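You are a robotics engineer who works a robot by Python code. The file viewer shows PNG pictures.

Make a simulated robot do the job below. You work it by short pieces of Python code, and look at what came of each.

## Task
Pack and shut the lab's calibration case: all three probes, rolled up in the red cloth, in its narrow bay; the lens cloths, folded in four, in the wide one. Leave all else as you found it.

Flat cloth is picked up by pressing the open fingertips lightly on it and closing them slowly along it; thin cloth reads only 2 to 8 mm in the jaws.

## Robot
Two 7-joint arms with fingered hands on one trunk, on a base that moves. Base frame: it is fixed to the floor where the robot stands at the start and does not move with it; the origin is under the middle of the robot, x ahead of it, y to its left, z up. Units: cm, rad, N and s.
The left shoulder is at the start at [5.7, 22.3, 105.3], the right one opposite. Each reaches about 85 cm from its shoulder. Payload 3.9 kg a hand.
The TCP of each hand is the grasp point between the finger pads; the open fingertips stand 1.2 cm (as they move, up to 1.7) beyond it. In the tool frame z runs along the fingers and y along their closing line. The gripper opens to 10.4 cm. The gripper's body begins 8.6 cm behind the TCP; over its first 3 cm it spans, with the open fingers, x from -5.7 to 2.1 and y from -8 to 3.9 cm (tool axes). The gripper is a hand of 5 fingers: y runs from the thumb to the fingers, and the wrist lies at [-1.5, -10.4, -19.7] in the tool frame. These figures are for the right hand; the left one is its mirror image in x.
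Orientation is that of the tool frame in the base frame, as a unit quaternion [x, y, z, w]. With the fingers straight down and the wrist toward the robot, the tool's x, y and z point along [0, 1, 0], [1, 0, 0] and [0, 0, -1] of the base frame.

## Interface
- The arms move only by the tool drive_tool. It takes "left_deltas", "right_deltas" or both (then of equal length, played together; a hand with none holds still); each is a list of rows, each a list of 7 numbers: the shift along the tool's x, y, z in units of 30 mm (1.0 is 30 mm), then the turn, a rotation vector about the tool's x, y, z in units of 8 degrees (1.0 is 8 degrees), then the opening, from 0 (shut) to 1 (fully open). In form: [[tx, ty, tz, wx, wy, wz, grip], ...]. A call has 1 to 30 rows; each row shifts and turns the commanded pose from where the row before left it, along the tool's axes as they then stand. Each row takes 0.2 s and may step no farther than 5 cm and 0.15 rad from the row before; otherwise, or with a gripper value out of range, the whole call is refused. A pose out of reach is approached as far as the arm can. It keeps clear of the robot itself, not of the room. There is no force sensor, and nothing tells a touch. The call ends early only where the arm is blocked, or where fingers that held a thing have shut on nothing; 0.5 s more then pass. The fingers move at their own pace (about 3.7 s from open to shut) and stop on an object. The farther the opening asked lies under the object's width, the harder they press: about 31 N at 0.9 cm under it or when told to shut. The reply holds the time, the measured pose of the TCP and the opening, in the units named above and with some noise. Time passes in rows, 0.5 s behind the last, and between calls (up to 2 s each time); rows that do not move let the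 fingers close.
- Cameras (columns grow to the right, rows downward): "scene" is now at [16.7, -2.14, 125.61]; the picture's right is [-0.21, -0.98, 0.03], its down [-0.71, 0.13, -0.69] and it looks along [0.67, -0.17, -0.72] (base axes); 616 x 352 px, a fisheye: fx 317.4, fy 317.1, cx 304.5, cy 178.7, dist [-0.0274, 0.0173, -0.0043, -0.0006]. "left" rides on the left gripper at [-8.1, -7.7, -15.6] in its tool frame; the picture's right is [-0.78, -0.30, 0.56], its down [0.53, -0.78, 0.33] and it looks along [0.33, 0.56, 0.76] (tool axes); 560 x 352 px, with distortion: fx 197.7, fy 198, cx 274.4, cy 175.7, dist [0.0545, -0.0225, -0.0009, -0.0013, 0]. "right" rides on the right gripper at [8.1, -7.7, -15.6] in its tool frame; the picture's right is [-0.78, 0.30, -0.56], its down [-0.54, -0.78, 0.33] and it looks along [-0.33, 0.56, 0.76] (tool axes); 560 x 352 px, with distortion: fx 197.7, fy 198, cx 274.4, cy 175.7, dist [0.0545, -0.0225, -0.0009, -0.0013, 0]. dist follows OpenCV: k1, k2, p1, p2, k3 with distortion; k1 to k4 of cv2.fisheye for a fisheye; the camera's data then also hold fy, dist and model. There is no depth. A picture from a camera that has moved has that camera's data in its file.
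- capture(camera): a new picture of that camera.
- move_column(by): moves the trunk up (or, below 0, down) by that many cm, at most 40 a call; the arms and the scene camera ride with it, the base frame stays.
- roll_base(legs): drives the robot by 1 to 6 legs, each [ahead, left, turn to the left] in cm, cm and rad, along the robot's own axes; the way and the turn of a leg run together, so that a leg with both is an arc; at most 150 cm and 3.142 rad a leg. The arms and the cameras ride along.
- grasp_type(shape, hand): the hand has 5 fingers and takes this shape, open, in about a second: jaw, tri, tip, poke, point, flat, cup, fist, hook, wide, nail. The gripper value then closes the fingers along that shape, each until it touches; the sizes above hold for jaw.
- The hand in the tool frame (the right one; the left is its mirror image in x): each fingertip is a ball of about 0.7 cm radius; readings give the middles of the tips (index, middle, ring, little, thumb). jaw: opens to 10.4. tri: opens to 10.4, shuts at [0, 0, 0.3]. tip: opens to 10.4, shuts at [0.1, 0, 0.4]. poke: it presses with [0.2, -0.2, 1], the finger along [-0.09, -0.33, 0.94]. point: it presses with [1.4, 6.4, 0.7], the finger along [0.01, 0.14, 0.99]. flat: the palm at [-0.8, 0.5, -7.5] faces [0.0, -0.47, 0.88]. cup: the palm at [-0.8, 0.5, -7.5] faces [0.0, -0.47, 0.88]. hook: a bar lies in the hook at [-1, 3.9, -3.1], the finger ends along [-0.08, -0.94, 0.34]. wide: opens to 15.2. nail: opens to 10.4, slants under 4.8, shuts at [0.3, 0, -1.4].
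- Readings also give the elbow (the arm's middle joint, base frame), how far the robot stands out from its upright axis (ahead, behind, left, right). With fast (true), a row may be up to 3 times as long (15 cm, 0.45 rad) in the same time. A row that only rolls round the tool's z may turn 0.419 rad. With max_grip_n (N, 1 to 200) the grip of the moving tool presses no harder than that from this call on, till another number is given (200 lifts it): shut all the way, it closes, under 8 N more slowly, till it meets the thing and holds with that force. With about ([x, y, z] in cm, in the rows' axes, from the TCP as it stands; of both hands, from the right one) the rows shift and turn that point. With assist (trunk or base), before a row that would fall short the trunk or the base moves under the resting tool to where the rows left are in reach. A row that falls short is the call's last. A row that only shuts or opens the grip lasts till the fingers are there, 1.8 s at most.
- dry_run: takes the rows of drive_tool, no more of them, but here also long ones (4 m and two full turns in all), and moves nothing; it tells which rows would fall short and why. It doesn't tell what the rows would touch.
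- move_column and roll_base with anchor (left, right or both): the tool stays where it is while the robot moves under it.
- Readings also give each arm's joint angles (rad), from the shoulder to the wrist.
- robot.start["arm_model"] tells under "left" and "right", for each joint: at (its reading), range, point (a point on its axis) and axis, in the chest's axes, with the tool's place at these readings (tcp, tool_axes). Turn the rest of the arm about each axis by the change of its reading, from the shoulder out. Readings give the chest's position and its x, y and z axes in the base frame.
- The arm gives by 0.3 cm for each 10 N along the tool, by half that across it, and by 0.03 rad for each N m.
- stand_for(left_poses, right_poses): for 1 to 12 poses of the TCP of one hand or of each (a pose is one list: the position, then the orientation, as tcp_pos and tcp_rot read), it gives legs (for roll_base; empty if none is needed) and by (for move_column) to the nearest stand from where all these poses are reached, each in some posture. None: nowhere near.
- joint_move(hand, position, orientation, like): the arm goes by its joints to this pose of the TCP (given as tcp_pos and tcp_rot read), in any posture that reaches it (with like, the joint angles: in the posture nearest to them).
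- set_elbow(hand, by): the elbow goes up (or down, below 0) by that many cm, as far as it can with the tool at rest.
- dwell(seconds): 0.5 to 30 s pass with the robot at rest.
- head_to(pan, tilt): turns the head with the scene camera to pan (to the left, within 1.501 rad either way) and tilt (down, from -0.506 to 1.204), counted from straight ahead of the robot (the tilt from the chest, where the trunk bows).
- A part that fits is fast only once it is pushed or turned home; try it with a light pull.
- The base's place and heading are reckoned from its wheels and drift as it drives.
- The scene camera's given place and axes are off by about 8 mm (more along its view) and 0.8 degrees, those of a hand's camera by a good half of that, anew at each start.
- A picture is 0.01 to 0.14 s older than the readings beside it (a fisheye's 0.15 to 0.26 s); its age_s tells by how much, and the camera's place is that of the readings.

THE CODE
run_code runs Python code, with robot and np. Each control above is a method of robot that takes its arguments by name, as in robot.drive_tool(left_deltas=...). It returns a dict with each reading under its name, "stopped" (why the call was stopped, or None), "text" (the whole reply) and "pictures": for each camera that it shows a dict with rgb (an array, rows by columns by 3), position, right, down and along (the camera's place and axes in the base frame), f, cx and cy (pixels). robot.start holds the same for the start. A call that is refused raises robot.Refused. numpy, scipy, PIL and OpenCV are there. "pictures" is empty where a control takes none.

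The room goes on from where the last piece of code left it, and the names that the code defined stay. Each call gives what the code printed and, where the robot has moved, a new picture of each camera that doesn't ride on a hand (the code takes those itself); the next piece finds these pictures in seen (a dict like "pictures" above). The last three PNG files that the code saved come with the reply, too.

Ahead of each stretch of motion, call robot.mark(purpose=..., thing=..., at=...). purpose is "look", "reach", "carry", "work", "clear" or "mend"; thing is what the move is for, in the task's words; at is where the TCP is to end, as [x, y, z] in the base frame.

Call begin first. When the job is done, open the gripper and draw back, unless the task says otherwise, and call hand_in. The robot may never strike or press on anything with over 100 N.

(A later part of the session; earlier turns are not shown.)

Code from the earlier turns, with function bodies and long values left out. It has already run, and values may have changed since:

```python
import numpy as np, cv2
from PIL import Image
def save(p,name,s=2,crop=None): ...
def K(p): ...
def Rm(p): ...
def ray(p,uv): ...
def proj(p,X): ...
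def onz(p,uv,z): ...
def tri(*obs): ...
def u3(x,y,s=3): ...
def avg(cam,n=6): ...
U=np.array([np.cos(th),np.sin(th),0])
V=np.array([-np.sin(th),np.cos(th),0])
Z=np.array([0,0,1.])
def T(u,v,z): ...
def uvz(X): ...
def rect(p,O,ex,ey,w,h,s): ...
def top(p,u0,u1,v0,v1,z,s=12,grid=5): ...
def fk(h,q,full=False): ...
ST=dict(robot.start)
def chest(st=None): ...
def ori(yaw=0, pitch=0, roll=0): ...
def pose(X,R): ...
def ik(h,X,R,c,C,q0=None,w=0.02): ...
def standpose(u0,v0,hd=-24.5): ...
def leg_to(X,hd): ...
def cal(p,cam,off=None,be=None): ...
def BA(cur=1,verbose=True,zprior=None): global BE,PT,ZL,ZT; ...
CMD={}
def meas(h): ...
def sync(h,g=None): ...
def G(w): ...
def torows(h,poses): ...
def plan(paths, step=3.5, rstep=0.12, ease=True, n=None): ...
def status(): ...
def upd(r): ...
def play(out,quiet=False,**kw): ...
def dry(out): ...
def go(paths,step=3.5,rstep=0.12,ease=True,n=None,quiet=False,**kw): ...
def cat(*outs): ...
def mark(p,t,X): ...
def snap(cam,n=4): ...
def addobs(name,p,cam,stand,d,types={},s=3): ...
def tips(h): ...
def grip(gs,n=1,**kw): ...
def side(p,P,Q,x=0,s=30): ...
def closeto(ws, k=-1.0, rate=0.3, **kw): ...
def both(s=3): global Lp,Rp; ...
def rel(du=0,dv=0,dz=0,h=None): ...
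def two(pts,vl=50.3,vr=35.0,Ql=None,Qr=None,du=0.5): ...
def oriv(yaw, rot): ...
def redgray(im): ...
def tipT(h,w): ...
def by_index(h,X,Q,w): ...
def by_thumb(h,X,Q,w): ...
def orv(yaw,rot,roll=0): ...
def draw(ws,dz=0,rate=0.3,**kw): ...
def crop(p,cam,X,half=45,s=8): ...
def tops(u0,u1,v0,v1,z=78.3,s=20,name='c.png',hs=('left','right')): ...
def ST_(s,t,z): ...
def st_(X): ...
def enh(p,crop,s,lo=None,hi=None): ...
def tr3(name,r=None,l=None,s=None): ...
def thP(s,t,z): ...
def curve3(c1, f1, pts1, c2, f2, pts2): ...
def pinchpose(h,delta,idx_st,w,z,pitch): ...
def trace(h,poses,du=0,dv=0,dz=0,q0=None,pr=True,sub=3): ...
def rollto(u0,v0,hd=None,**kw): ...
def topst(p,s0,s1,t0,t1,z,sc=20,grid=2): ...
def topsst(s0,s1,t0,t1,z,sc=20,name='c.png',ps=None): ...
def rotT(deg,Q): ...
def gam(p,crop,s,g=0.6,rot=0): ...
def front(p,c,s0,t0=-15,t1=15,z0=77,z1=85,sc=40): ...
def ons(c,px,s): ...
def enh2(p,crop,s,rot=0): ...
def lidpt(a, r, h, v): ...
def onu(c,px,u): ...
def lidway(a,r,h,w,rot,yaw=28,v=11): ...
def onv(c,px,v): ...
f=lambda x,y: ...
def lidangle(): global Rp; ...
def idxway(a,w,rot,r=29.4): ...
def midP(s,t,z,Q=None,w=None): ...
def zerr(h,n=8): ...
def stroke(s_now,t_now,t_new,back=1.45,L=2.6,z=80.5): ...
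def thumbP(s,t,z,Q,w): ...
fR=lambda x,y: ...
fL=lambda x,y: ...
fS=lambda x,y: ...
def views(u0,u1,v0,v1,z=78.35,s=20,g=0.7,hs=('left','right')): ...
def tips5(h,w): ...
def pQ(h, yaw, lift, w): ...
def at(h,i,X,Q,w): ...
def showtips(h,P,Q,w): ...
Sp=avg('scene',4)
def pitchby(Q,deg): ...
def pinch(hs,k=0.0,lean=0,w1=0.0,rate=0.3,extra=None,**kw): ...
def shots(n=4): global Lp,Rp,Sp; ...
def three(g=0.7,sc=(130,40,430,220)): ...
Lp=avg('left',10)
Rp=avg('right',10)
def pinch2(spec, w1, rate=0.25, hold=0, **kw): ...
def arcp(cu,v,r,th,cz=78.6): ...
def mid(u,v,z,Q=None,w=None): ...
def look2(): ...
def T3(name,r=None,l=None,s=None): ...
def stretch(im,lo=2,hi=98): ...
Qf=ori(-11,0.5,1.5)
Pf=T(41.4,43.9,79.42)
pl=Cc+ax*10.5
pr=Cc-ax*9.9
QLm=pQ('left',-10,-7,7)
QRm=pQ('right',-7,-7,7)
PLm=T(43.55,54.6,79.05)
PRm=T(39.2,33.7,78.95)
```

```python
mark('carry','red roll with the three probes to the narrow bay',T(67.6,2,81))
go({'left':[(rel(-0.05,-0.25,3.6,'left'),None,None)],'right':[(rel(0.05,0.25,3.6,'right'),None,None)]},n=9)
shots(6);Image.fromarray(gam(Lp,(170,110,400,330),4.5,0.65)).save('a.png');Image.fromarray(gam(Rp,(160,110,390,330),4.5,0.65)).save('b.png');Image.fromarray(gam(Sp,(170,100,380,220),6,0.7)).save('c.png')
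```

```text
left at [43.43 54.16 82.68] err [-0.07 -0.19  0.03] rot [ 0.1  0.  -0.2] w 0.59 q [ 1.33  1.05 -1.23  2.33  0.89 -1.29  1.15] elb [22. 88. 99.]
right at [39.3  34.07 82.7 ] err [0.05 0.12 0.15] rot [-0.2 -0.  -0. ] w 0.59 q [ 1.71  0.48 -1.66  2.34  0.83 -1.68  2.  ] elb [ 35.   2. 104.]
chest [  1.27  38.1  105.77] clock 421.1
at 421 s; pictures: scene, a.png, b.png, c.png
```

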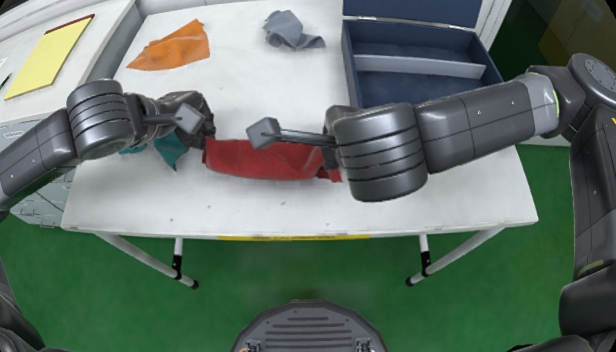

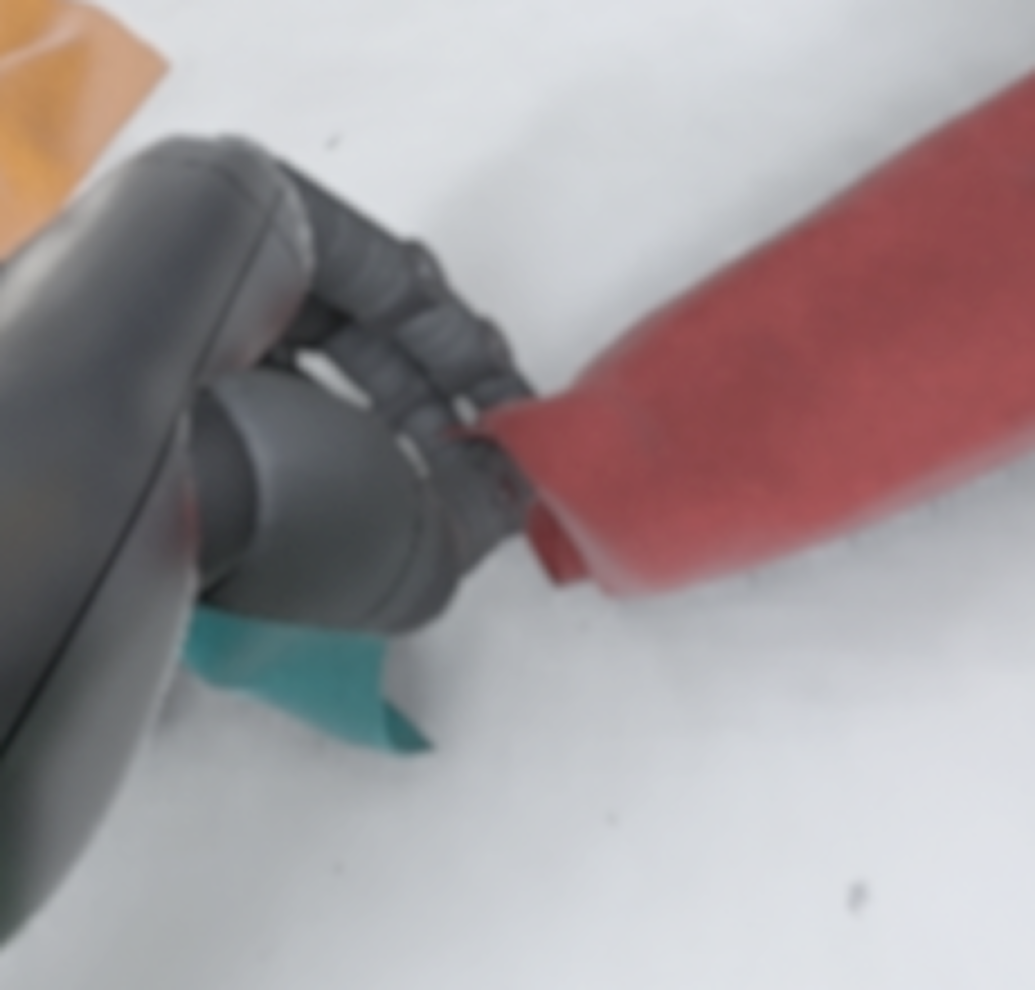

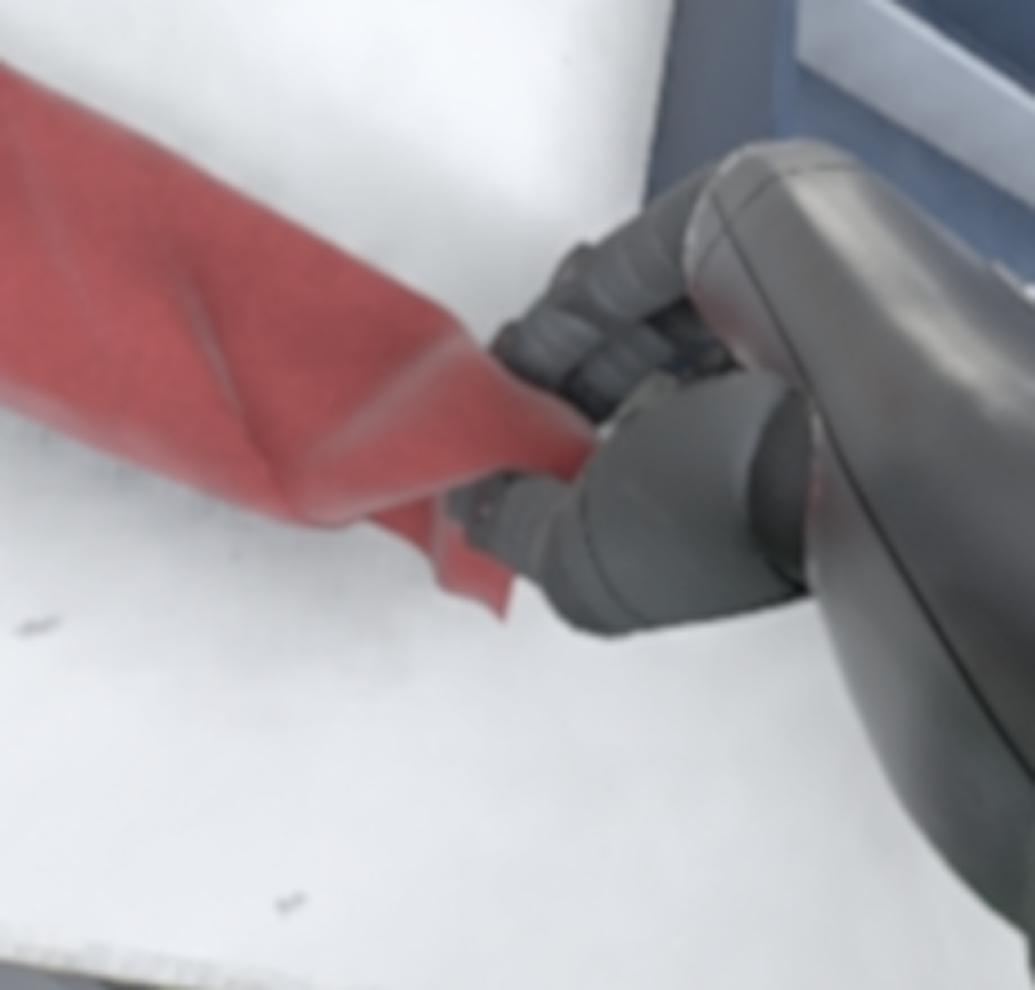

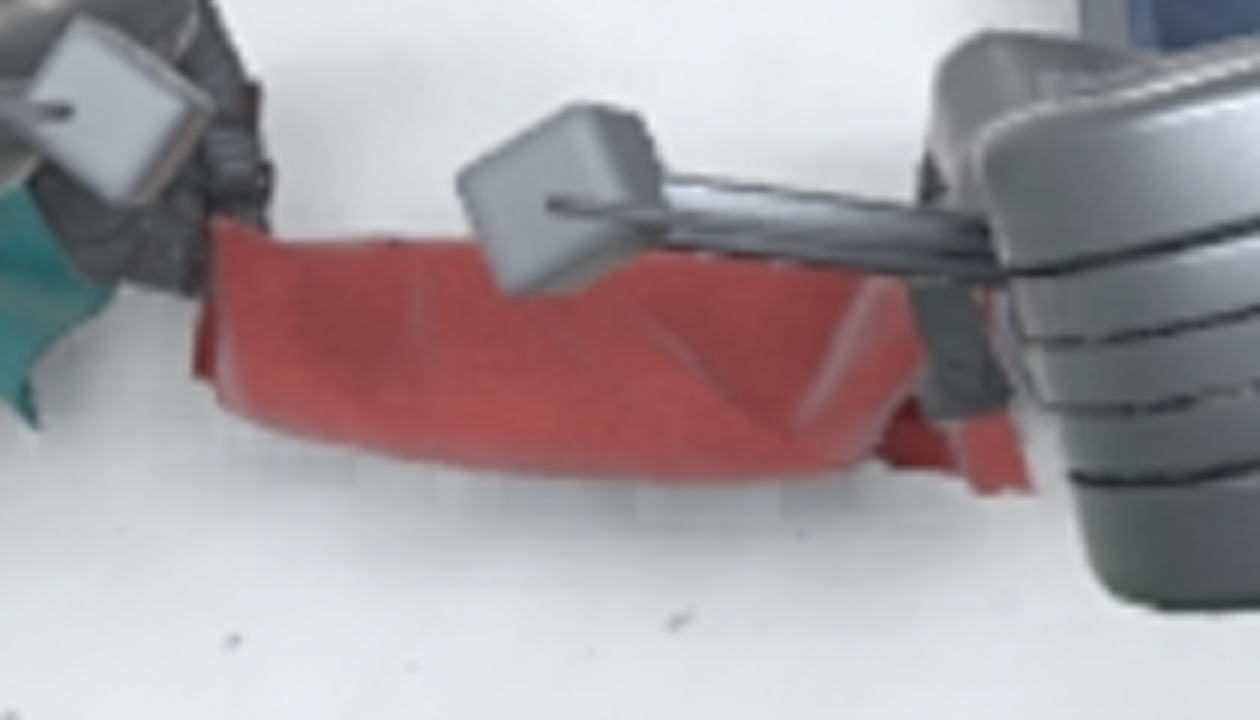

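```python
shots(12)
Image.fromarray(gam(Lp,(240,170,340,260),10,0.5)).save('a.png')
Image.fromarray(np.hstack([gam(Rp,(30,40,200,200),5,0.6),gam(Sp,(180,118,240,178),13,0.55)[:800] if False else cv2.resize(gam(Sp,(180,118,240,178),13,0.55),(800,800))])).save('b.png')
Image.fromarray(gam(Lp,(330,70,560,260),5,0.6)).save('c.png')
```

```text
at 421 s; pictures: a.png, b.png, c.png
```

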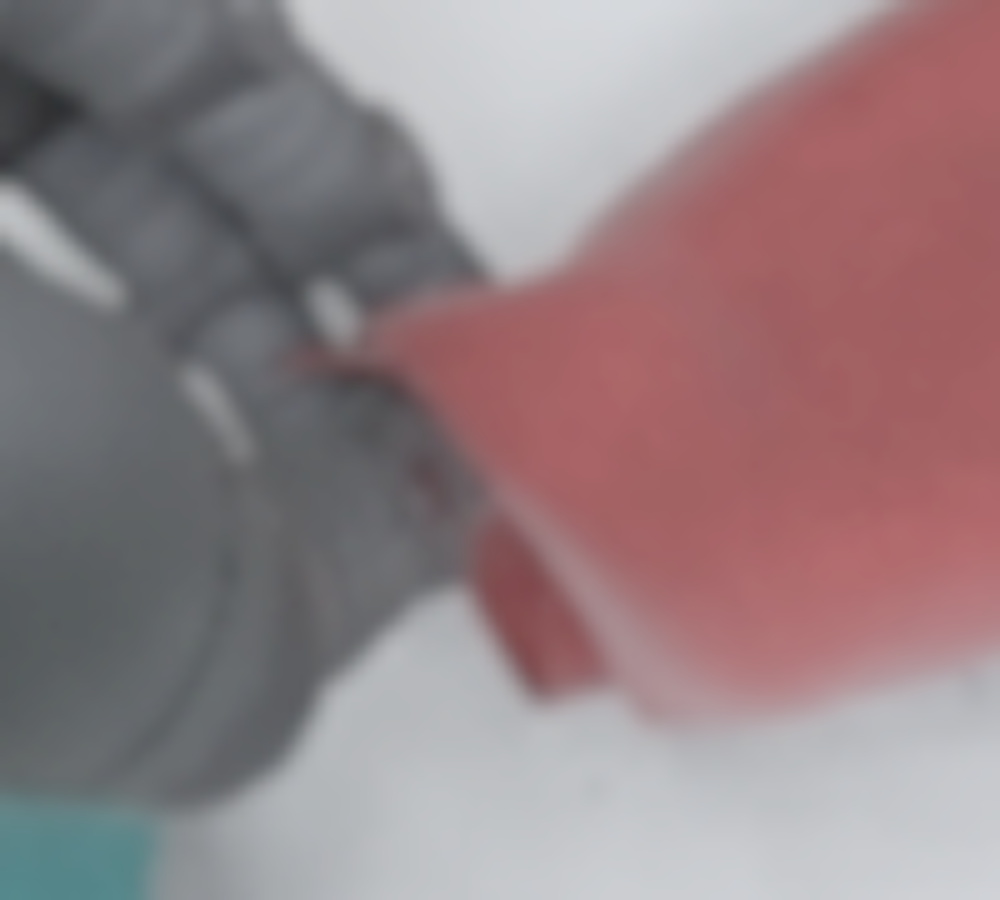

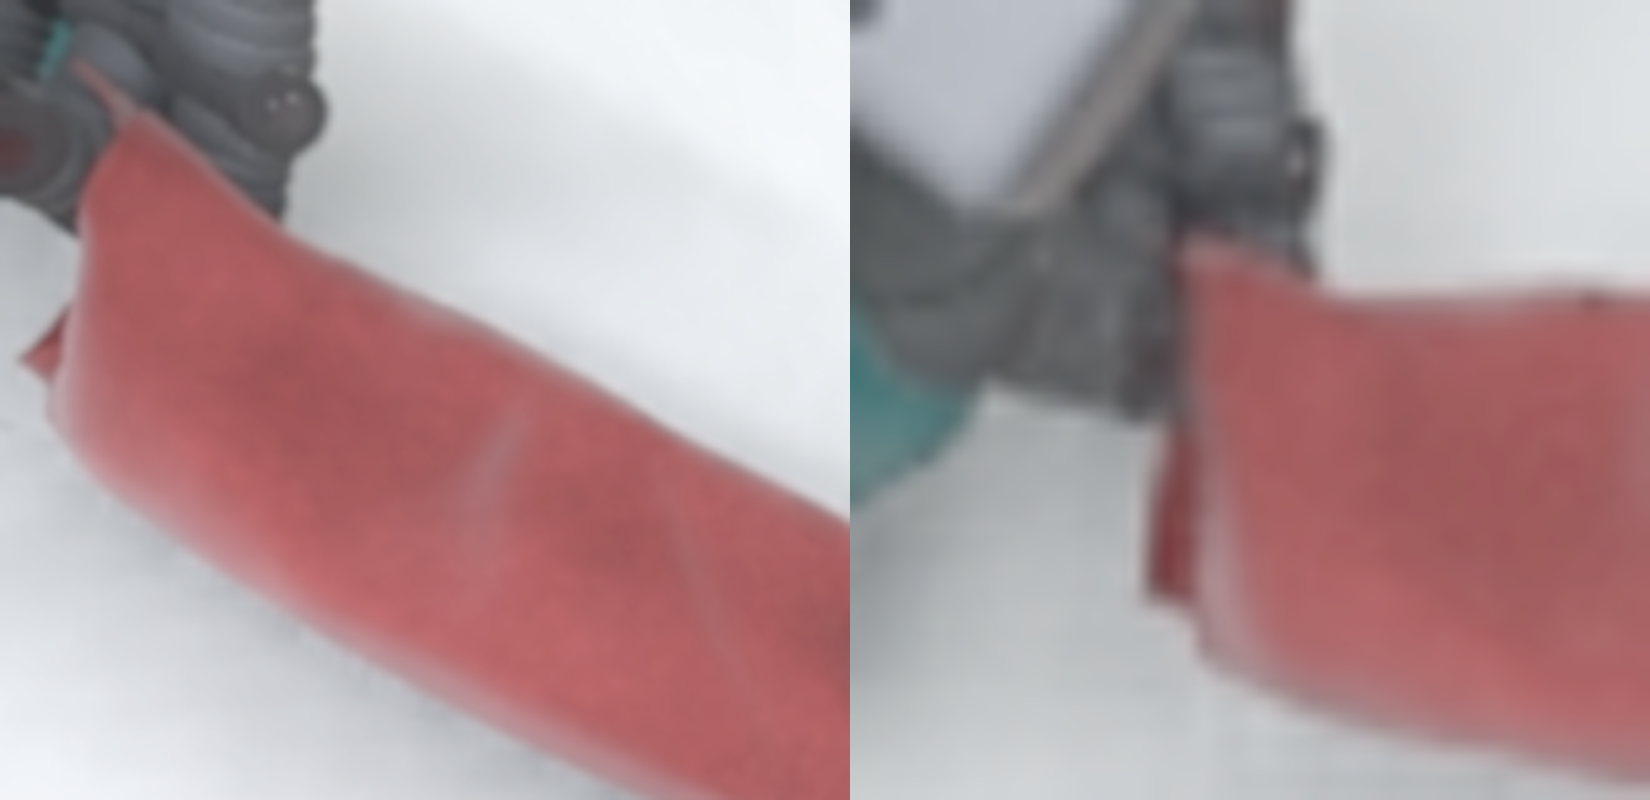

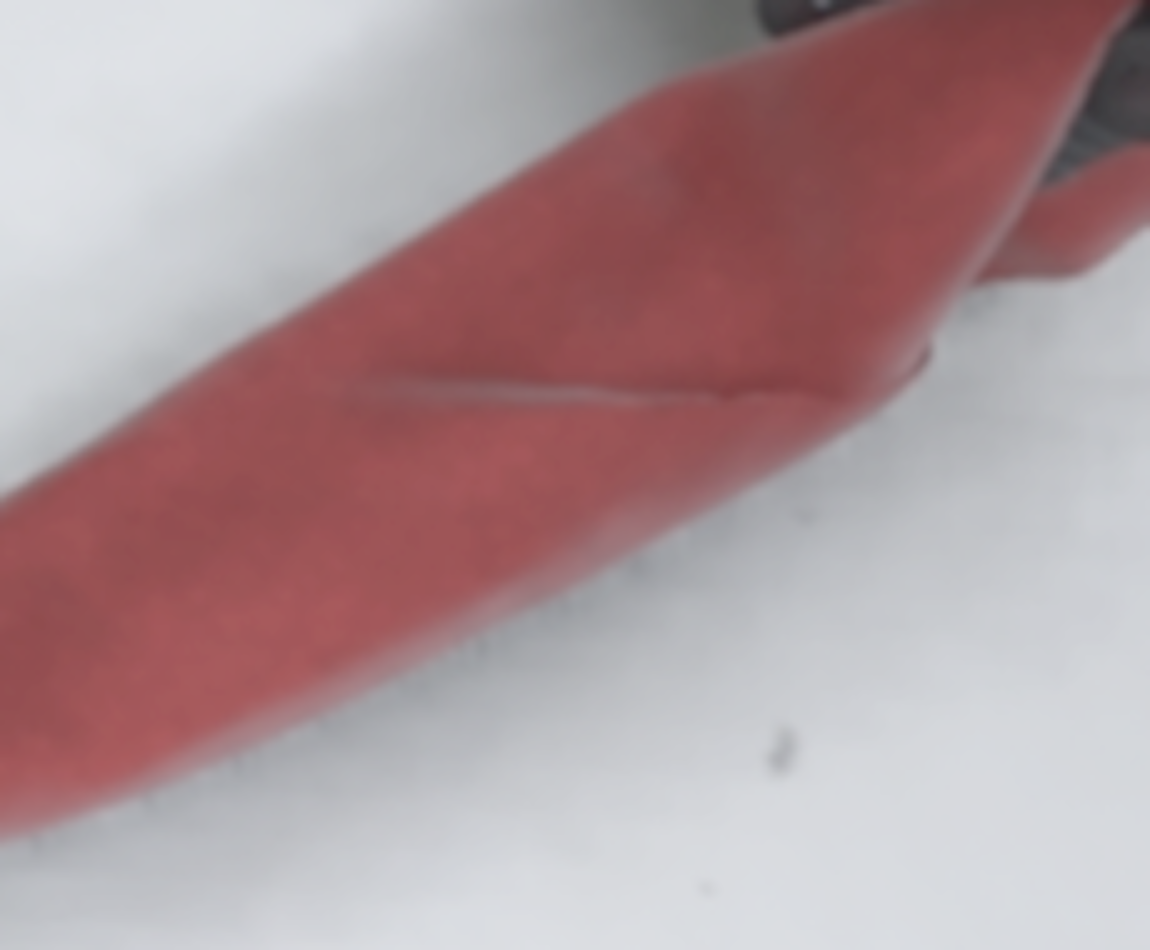

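```python
T3('dark corner',(34.4,112),(293.5,240),(202.35,162.9))
T3('outer edge near',(40,122),(304.5,241.5),(206.3,167))
T3('outer top',(57,62.5),(277,203.8),(205.2,136))
T3('inner top',(45,52.5),(269.5,205.8),None)
T3('crease near',(224.4,222.2),(500,150.6),(301.7,173.3))
T3('crease far',(199,172),(408,147),(278,152))
T3('green end bump',(262,182),(464,87),None)
print(uvz(tips('left')).round(2),uvz(tips('right')).round(2))
```

```text
dark corner [41.42 55.14 79.22] [0.6, 1.1, 0.8]
outer edge near [40.63 54.25 79.28] [1.8, 0.7, 0.8]
outer top [43.52 53.51 83.92] [0.7, 1.4, 0.5]
inner top [43.6  54.2  84.26] [0.9, 0.6]
crease near [37.15 38.04 81.6 ] [2.3, 4.2, 1.7]
crease far [41.03 41.7  81.81] [2.9, 1.0, 1.5]
green end bump [42.24 35.48 82.1 ] [0.5, 0.7]
[[44.37 53.31 82.39]
 [44.38 55.07 82.35]
 [44.43 56.68 82.33]
 [45.03 58.3  83.45]
 [43.2  54.18 82.62]] [[40.5  34.58 82.43]
 [40.24 32.94 82.19]
 [39.46 31.36 82.41]
 [39.58 29.53 83.38]
 [38.61 34.25 82.52]]
at 421 s; pictures: none, as the robot has not moved
```

```python
go({'left':[(rel(0,-0.1,4.2,'left'),None,None)],'right':[(rel(0,0,1.6,'right'),None,None)]},n=9)
shots(8);Image.fromarray(gam(Lp,(200,90,560,330),3.2,0.6)).save('a.png');Image.fromarray(gam(Rp,(0,30,360,290),3.2,0.6)).save('b.png');Image.fromarray(gam(Sp,(170,100,380,220),6,0.7)).save('c.png')
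```

```text
left at [43.44 54.04 86.88] err [-0.06 -0.21  0.03] rot [ 0.1  0.  -0.2] w 0.57 q [ 1.43  1.04 -1.18  2.34  1.01 -1.37  1.14] elb [ 23.  87. 101.]
right at [39.3  34.09 84.33] err [0.05 0.14 0.18] rot [-0.2 -0.  -0. ] w 0.59 q [ 1.73  0.48 -1.63  2.34  0.88 -1.69  1.98] elb [ 35.   2. 105.]
chest [  1.2   38.11 105.93] clock 423.2
at 423 s; pictures: scene, a.png, b.png, c.png
```

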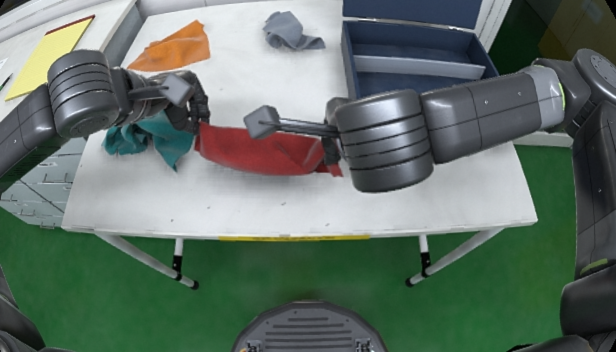

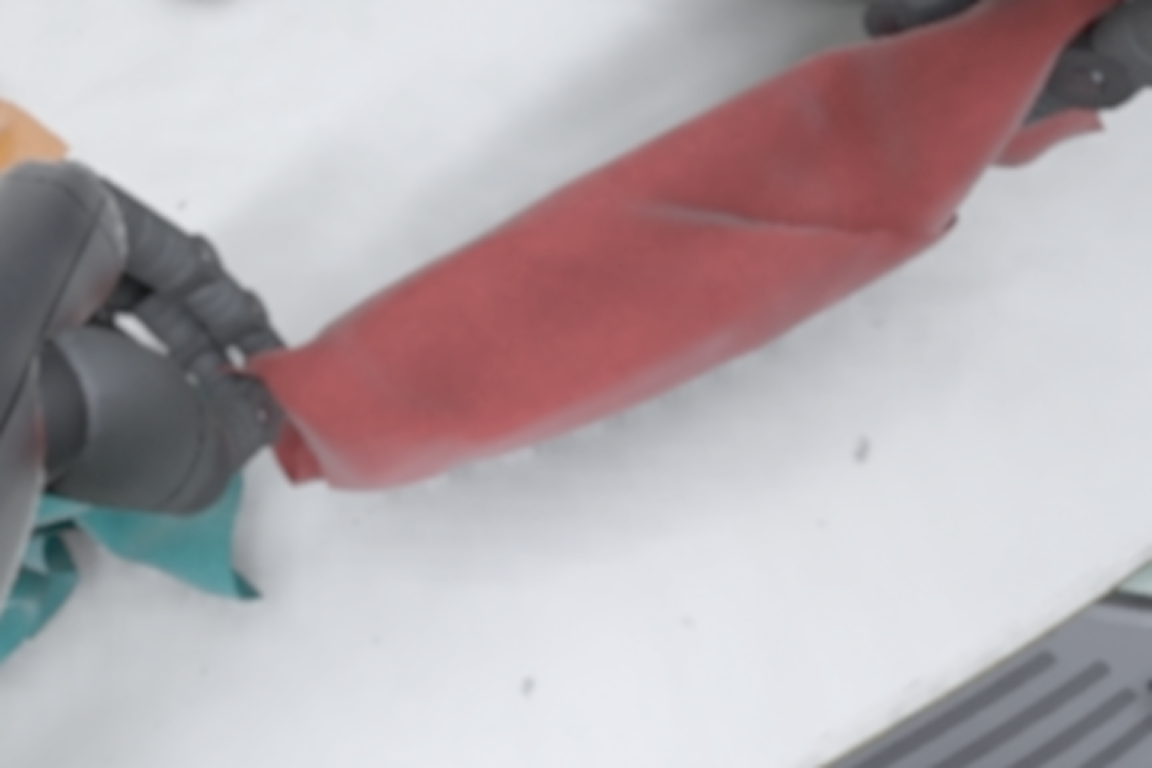

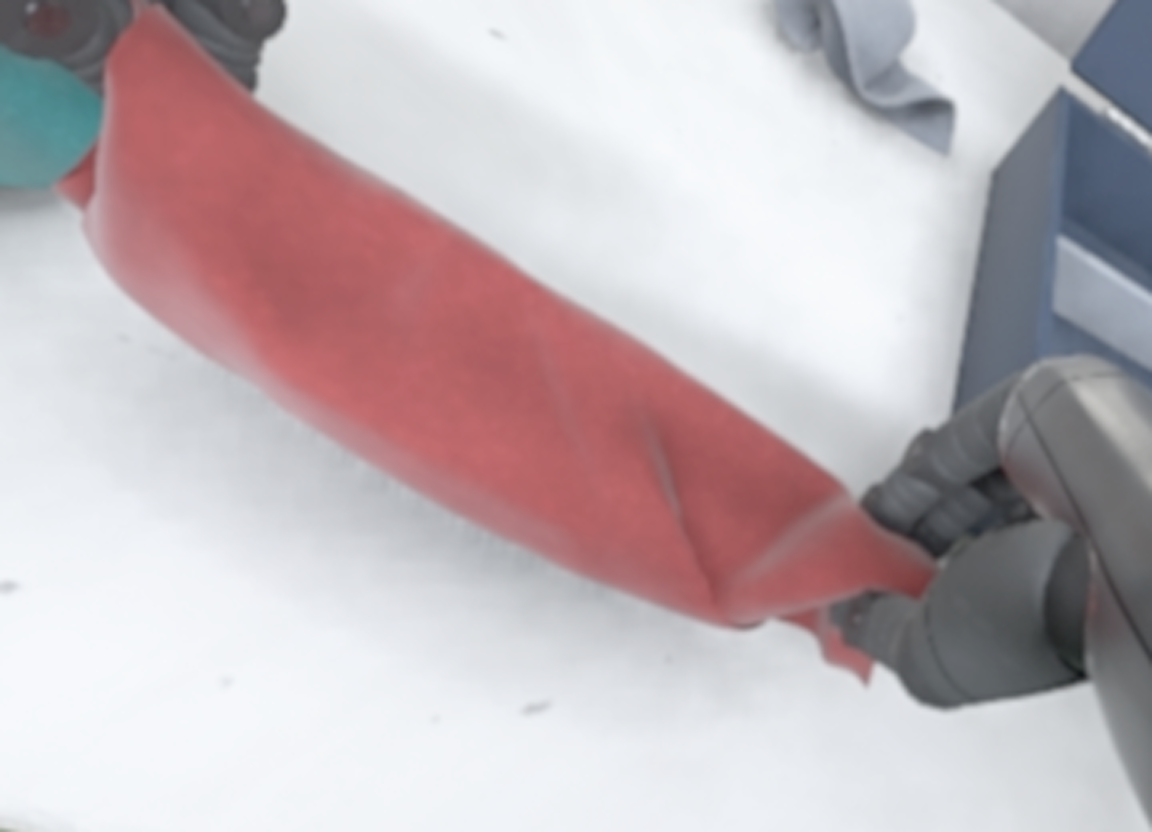

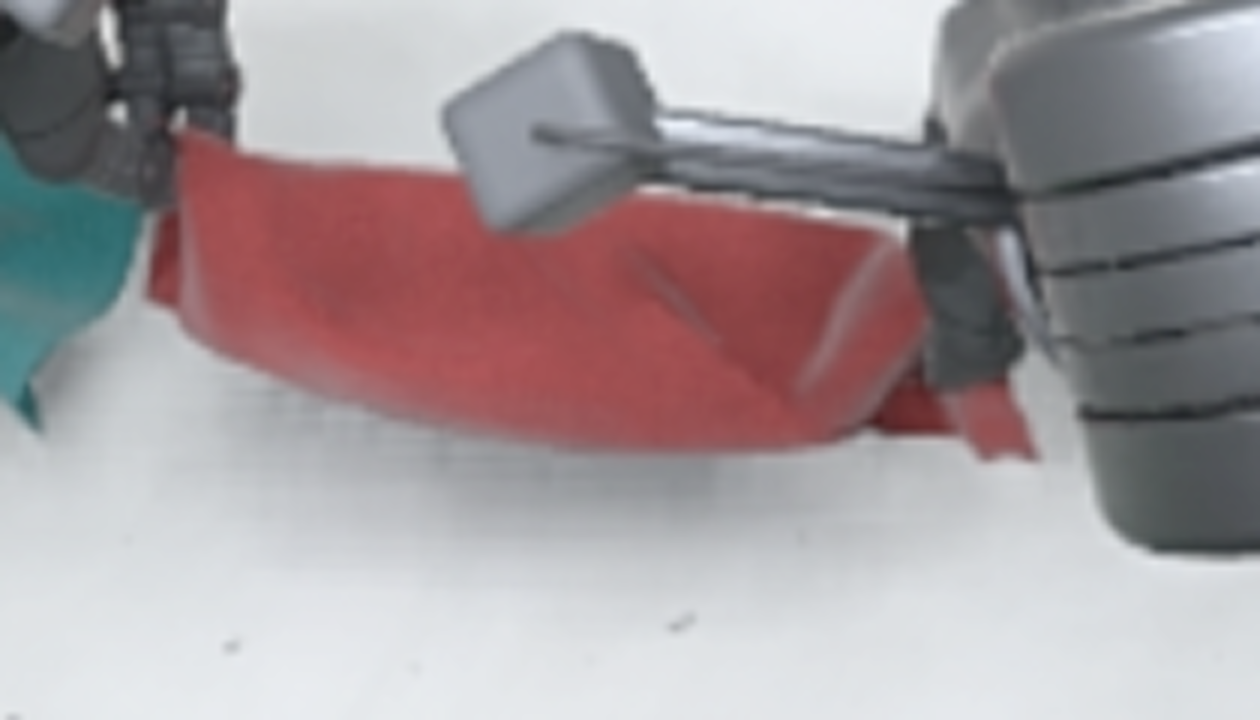

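```python
T3('dark corner',(58/3.2,30+187/3.2),(200+295/3.2,90+483/3.2),(170+148/6,100+300/6))
T3('crease near',(718/3.2,30+610/3.2),(200+915/3.2,90+237/3.2),(170+790/6,100+412/6))
T3('green end bump',(845/3.2,30+497/3.2),(200+830/3.2,90+52/3.2),(170+885/6,100+235/6))
T3('tail corner R',(868/3.2,30+685/3.2),(200+1103/3.2,90+128/3.2),(170+1040/6,100+460/6))
# silhouette hull in cross-sections
def redmask(p):
    im=p['rgb'].astype(int); return (im[...,0]-im[...,1]>25)&(im[...,0]-im[...,2]>22)
def hull(vs,u0,u1,z0,z1,s=20,fm=redmask,cams=('left','right','scene')):
    ims=[]
    for v in vs:
        uu,zz=np.meshgrid(np.arange(u0,u1,1/s),np.arange(z1,z0,-1/s)); X=uu[...,None]*U+v*V+zz[...,None]*Z
        im=np.zeros(uu.shape+(3,),np.uint8)
        for i,(p,c) in enumerate(((Lp,'left'),(Rp,'right'),(Sp,'scene'))):
            if c not in cams: continue
            q=cal(p,c); px=proj(q,X.reshape(-1,3)); m=fm(p); x=np.round(px[:,0]).astype(int); y=np.round(px[:,1]).astype(int)
            ok=(x>=0)&(x<m.shape[1])&(y>=0)&(y<m.shape[0]); r=np.zeros(len(x),bool); r[ok]=m[y[ok],x[ok]]; im[...,i]=r.reshape(uu.shape)*255
        for u in range(int(np.ceil(u0/2)*2),int(u1),2): cv2.line(im,(int((u-u0)*s),0),(int((u-u0)*s),im.shape[0]),(90,90,90),1); cv2.putText(im,str(u),(int((u-u0)*s),12),0,0.4,(160,160,160))
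        for z in range(int(np.ceil(z0/2)*2),int(z1),2): cv2.line(im,(0,int((z1-z)*s)),(im.shape[1],int((z1-z)*s)),(90,90,90),1); cv2.putText(im,str(z),(0,int((z1-z)*s)),0,0.4,(160,160,160))
        cv2.putText(im,'v%g'%v,(40,30),0,0.6,(255,128,0),2); ims.append(im)
    return np.hstack(ims)
Image.fromarray(hull([52,48,44,40,37],34,48,77,90)).save('a.png')
```

```text
dark corner [41.43 55.23 83.48] [0.6, 0.8, 0.5]
crease near [37.22 38.03 83.37] [1.3, 2.0, 0.9]
green end bump [41.92 35.42 84.19] [1.8, 1.3, 0.8]
tail corner R [37.06 31.68 80.96] [0.6, 1.6, 0.6]
at 423 s; pictures: a.png
```

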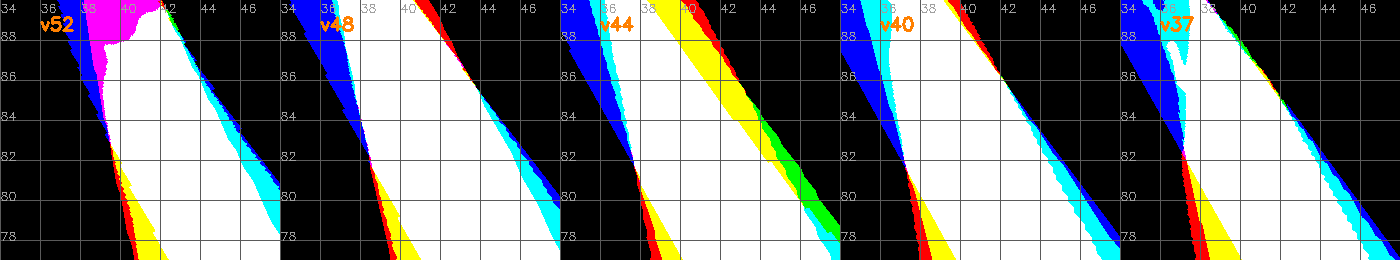

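```python
pl_,pr_=uvz(CMD['left'][0]),uvz(CMD['right'][0]);HS=np.linalg.norm((pl_-pr_)[:2])/2;print(HS,(pl_+pr_)/2,np.degrees(np.arctan2(pl_[0]-pr_[0],pl_[1]-pr_[1])))
def pair(cu,cv,psi,z,dz,out,pitch,lean,hs=None):
    hs=HS if hs is None else hs; a=np.array([np.sin(np.radians(-psi)),np.cos(np.radians(-psi))])
    return {'left':(T(cu+a[0]*hs,cv+a[1]*hs,z+dz),ori(psi-out,pitch,-lean),None),'right':(T(cu-a[0]*hs,cv-a[1]*hs,z),ori(psi+out,pitch,lean),None)}
def gopair(L,**kw): return go({h:[p[h] for p in L] for h in('left','right')},**kw)
for p in (pair(43,43,-8,89,2.5,5,1,5),pair(48,38,0,91.5,2.4,10,3,2),pair(70,12,0,90,2.4,14,12,0)):
    print([uvz(p[h][0]+p[h][1]@np.array([8.1 if h=='right' else -8.1,-7.7,-15.6])).round(1) for h in p])
gopair([pair(43,43,-8,89,2.5,5,1,5),pair(48,38,0,91.5,2.4,10,3,2)],step=1.2,rstep=0.04)
shots(4);Image.fromarray(gam(Lp,(200,90,560,330),3.2,0.6)).save('a.png');Image.fromarray(gam(Rp,(0,30,360,290),3.2,0.6)).save('b.png');Image.fromarray(gam(Sp,(190,40,420,180),5,0.7)).save('c.png')
```

```text
10.370059064441234 [41.38 44.1  85.5 ] 11.824632486985754
[array([ 35.2,  48.5, 107.6]), array([ 33.9,  39.8, 105.1])]
[array([ 38.3,  42.4, 109.3]), array([ 38.3,  33.6, 106.9])]
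[array([ 57.6,  17.1, 106.1]), array([ 57.6,   6.9, 103.7])]
left at [47.97 48.19 93.91] err [-0.03 -0.18  0.01] rot [-0.3  0.1 -0.1] w 0.57 q [ 1.65  0.73 -1.19  2.15  1.05 -1.58  1.16] elb [ 31.  81. 104.]
right at [48.08 27.69 91.68] err [0.08 0.06 0.18] rot [ 0.2  0.1 -0.3] w 0.57 q [ 1.86  0.76 -1.52  2.15  1.07 -1.37  1.27] elb [ 29.  -6. 109.]
chest [  1.28  38.01 105.86] clock 427.5
at 428 s; pictures: scene, a.png, b.png, c.png
```

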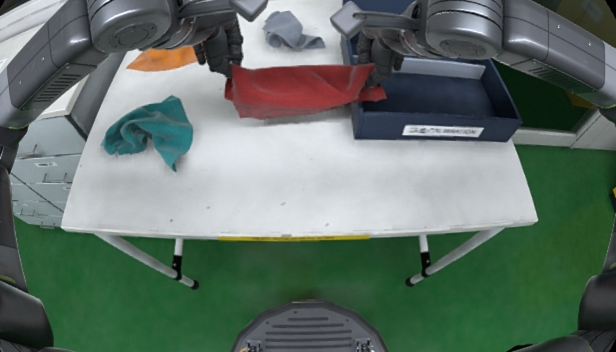

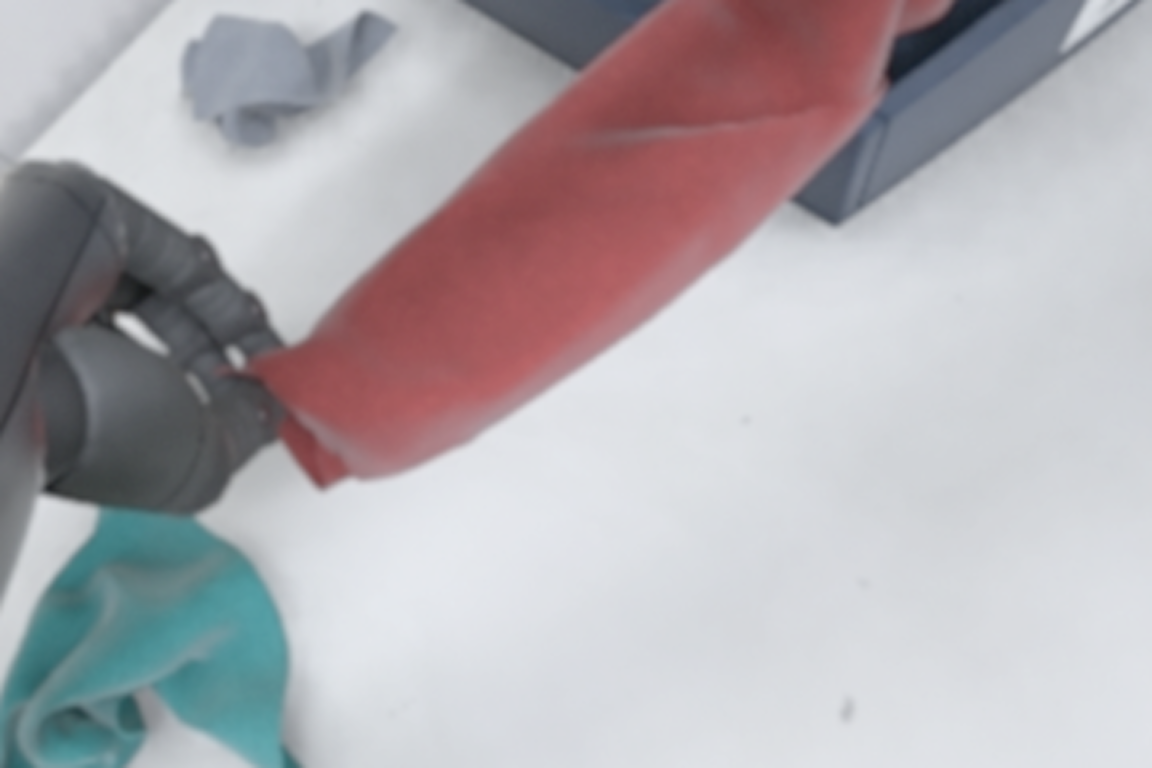

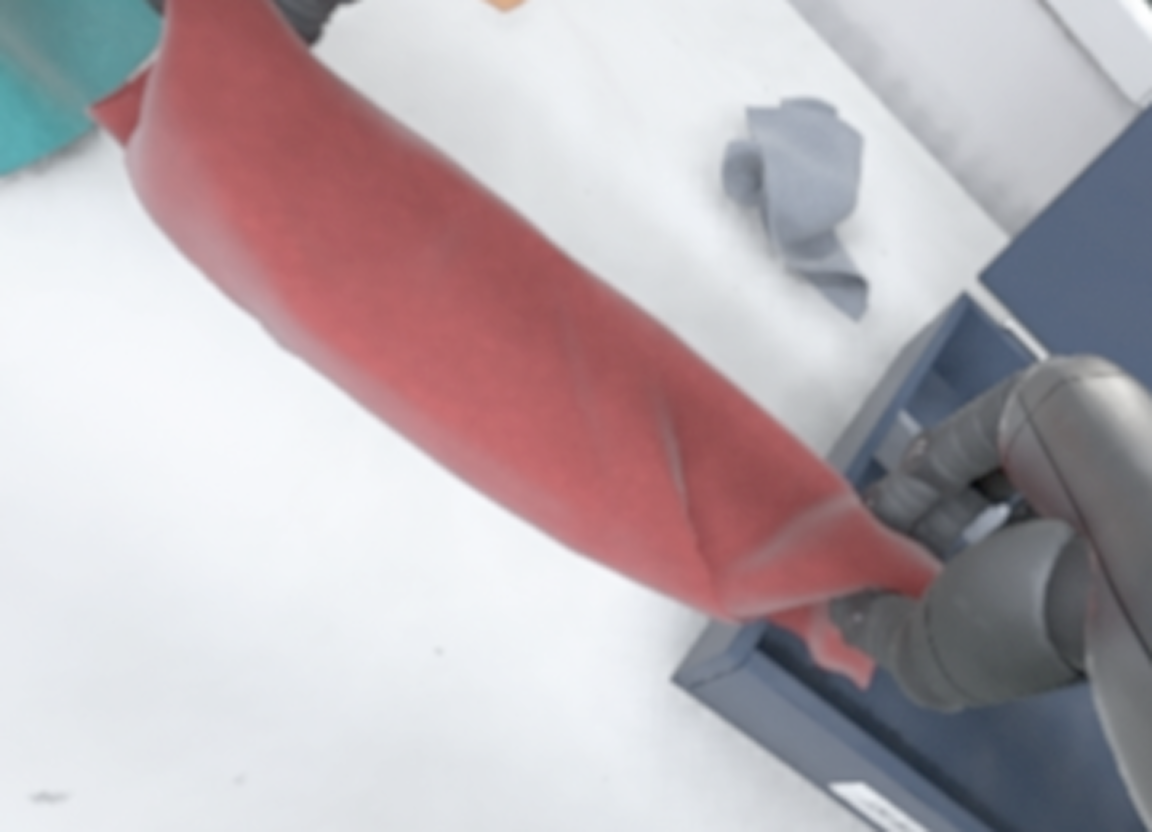

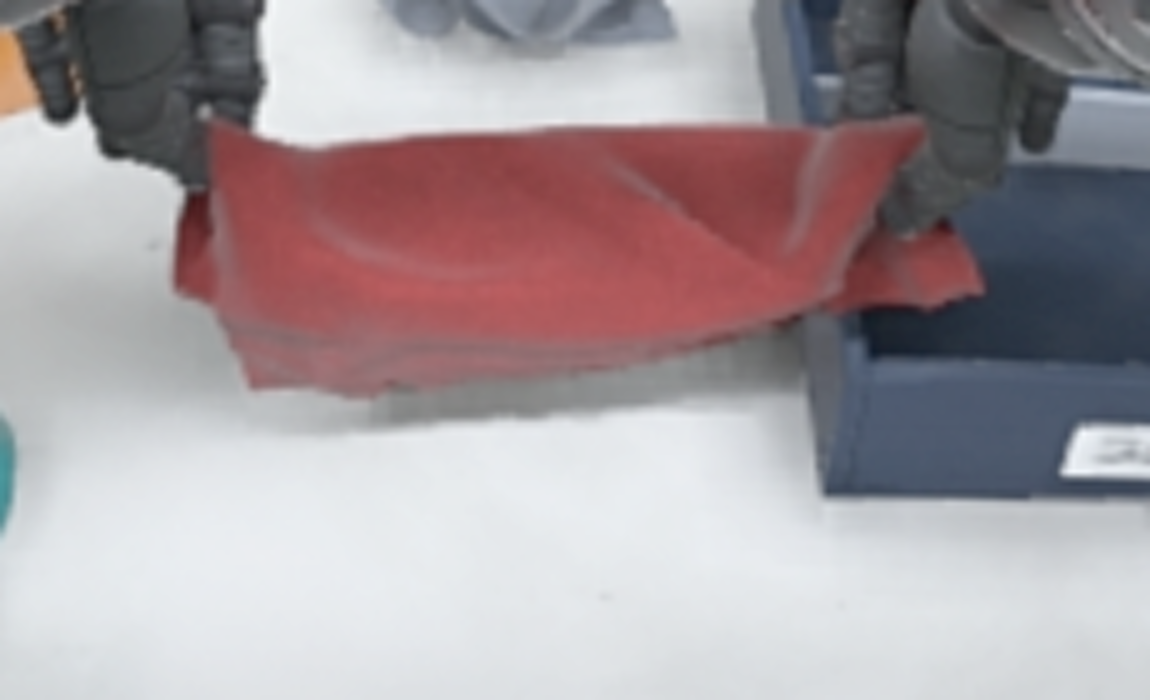

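```python
cS=cal(Sp,'scene')
for px_ in((240,117.6),(262,119.6),(300,114),(330,107)):
    print(px_,[uvz(onu(cS,px_,u)).round(1).tolist() for u in(45,46,47,48)])
Image.fromarray(hull([46,44,42,38,34],40,54,80,97)).save('a.png')
```

```text
(240, 117.6) [[21.4, 61.7, 86.5], [22.1, 62.4, 85.3], [22.9, 63.0, 84.1], [23.7, 63.7, 82.9]]
(262, 119.6) [[22.7, 58.6, 85.7], [23.6, 59.2, 84.5], [24.4, 59.8, 83.3], [25.2, 60.4, 82.1]]
(300, 114) [[25.2, 53.2, 86.7], [26.1, 53.6, 85.5], [27.0, 54.1, 84.3], [27.9, 54.5, 83.2]]
(330, 107) [[27.1, 49.1, 88.2], [28.0, 49.4, 87.1], [29.0, 49.7, 85.9], [30.0, 50.0, 84.8]]
at 428 s; pictures: a.png
```

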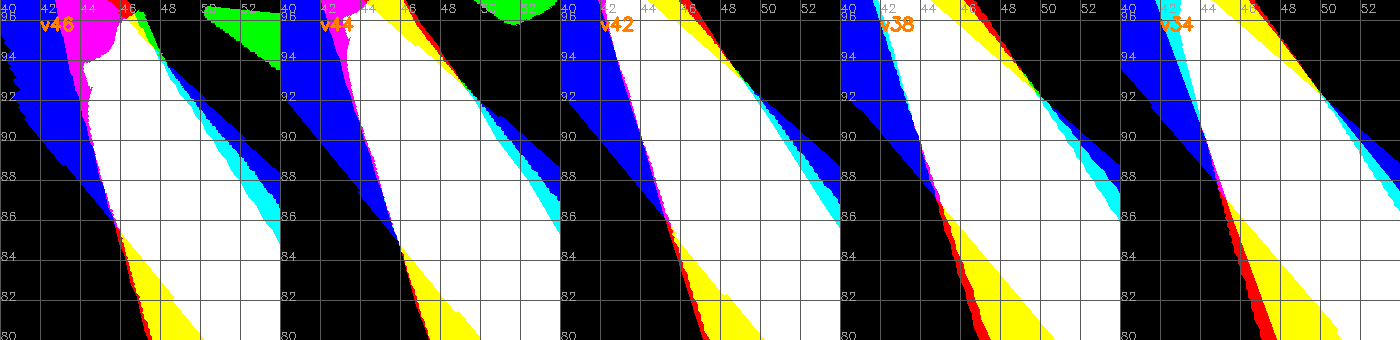

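```python
mark('carry','red roll with the three probes to the narrow bay',T(68.8,1.7,81))
rollto(7.8,37.7);status()
cu=(uvz(CMD['left'][0])[0]+uvz(CMD['right'][0])[0])/2
HS=np.linalg.norm(uvz(CMD['left'][0]-CMD['right'][0])[:2])/2;print(HS,cu)
c_now,C_now=chest()
L=[pair(cu+2.5,33,0,93.8,2.3,11,4,1.5),pair(65,17,0,93.8,2.3,13,8,0.5),pair(69.5,12,0,92.3,2.3,14,11,0)]
for h in('left','right'): print(trace(h,[p[h][:2] for p in L+[pair(69,12,0,80.5,1,14,15,0)]]))
```

```text
roll None [ 7.72 37.86  0.  ] -0.431
left at [56.24 48.35 93.95] err [0. 0. 0.] rot [0. 0. 0.] w 0.57 q [ 1.65  0.73 -1.19  2.15  1.05 -1.58  1.16] elb [ 39.  81. 104.]
right at [56.46 27.87 91.74] err [0. 0. 0.] rot [0. 0. 0.] w 0.57 q [ 1.86  0.76 -1.51  2.15  1.08 -1.37  1.27] elb [ 38.  -6. 109.]
chest [  9.62  37.94 105.87] clock 429.3
10.238754807104232 56.35002147595645
   left [59. 43. 96.] [ 1.71  0.55 -1.22  1.99  1.02 -1.6   1.15] err 0.00
   left [65. 27. 96.] [ 1.76  0.07 -1.33  1.48  0.86 -1.49  1.13] err 0.00
   left [70. 22. 95.] [ 1.75 -0.1  -1.37  1.18  0.79 -1.33  1.06] err 0.00
   left [69. 22. 82.] [ 1.53 -0.06 -1.54  1.26  0.51 -1.18  1.27] err 0.00
(np.float64(0.0), np.float64(0.3))
   right [59. 23. 94.] [ 1.88  0.89 -1.49  2.09  1.15 -1.3   1.07] err 0.00
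   right [65.  7. 94.] [ 1.82  1.18 -1.47  1.81  1.32 -1.02  0.48] err 0.00
   right [70.  2. 92.] [ 1.76  1.16 -1.47  1.59  1.41 -0.87  0.23] err 0.00
   right [69.  2. 80.] [ 1.52  1.19 -1.55  1.62  1.18 -0.51  0.39] err 0.00
(np.float64(0.0), np.float64(0.43))
at 429 s; pictures: scene
```

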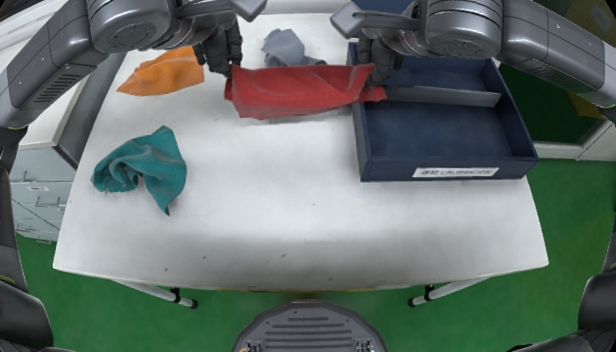

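```python
HS=10.22
gopair([pair(58.5,34,0,93.8,2.3,11,4,1.5),pair(64.5,18,0,93.9,2.3,13,8,0.5),pair(69.0,12,0,92.6,2.3,14,11,0)],step=1.5,rstep=0.04)
shots(6);Image.fromarray(gam(Lp,(140,20,560,340),2.8,0.6)).save('a.png');Image.fromarray(gam(Rp,(0,20,420,340),2.8,0.6)).save('b.png');Image.fromarray(gam(Sp,(320,0,560,200),5,0.6)).save('c.png')
```

```text
left at [69.09 22.19 94.84] err [ 0.09 -0.03 -0.06] rot [0.2 0.  0.1] w 0.57 q [ 1.82 -0.08 -1.45  1.22  0.87 -1.31  1.11] elb [ 46.  56. 108.]
right at [69.09  1.8  92.54] err [ 0.09  0.02 -0.06] rot [ 0.   0.1 -0.2] w 0.57 q [ 1.76  1.17 -1.45  1.62  1.39 -0.9   0.26] elb [ 28. -14. 106.]
chest [  9.74  37.68 105.78] clock 435.6
at 436 s; pictures: scene, a.png, b.png, c.png
```

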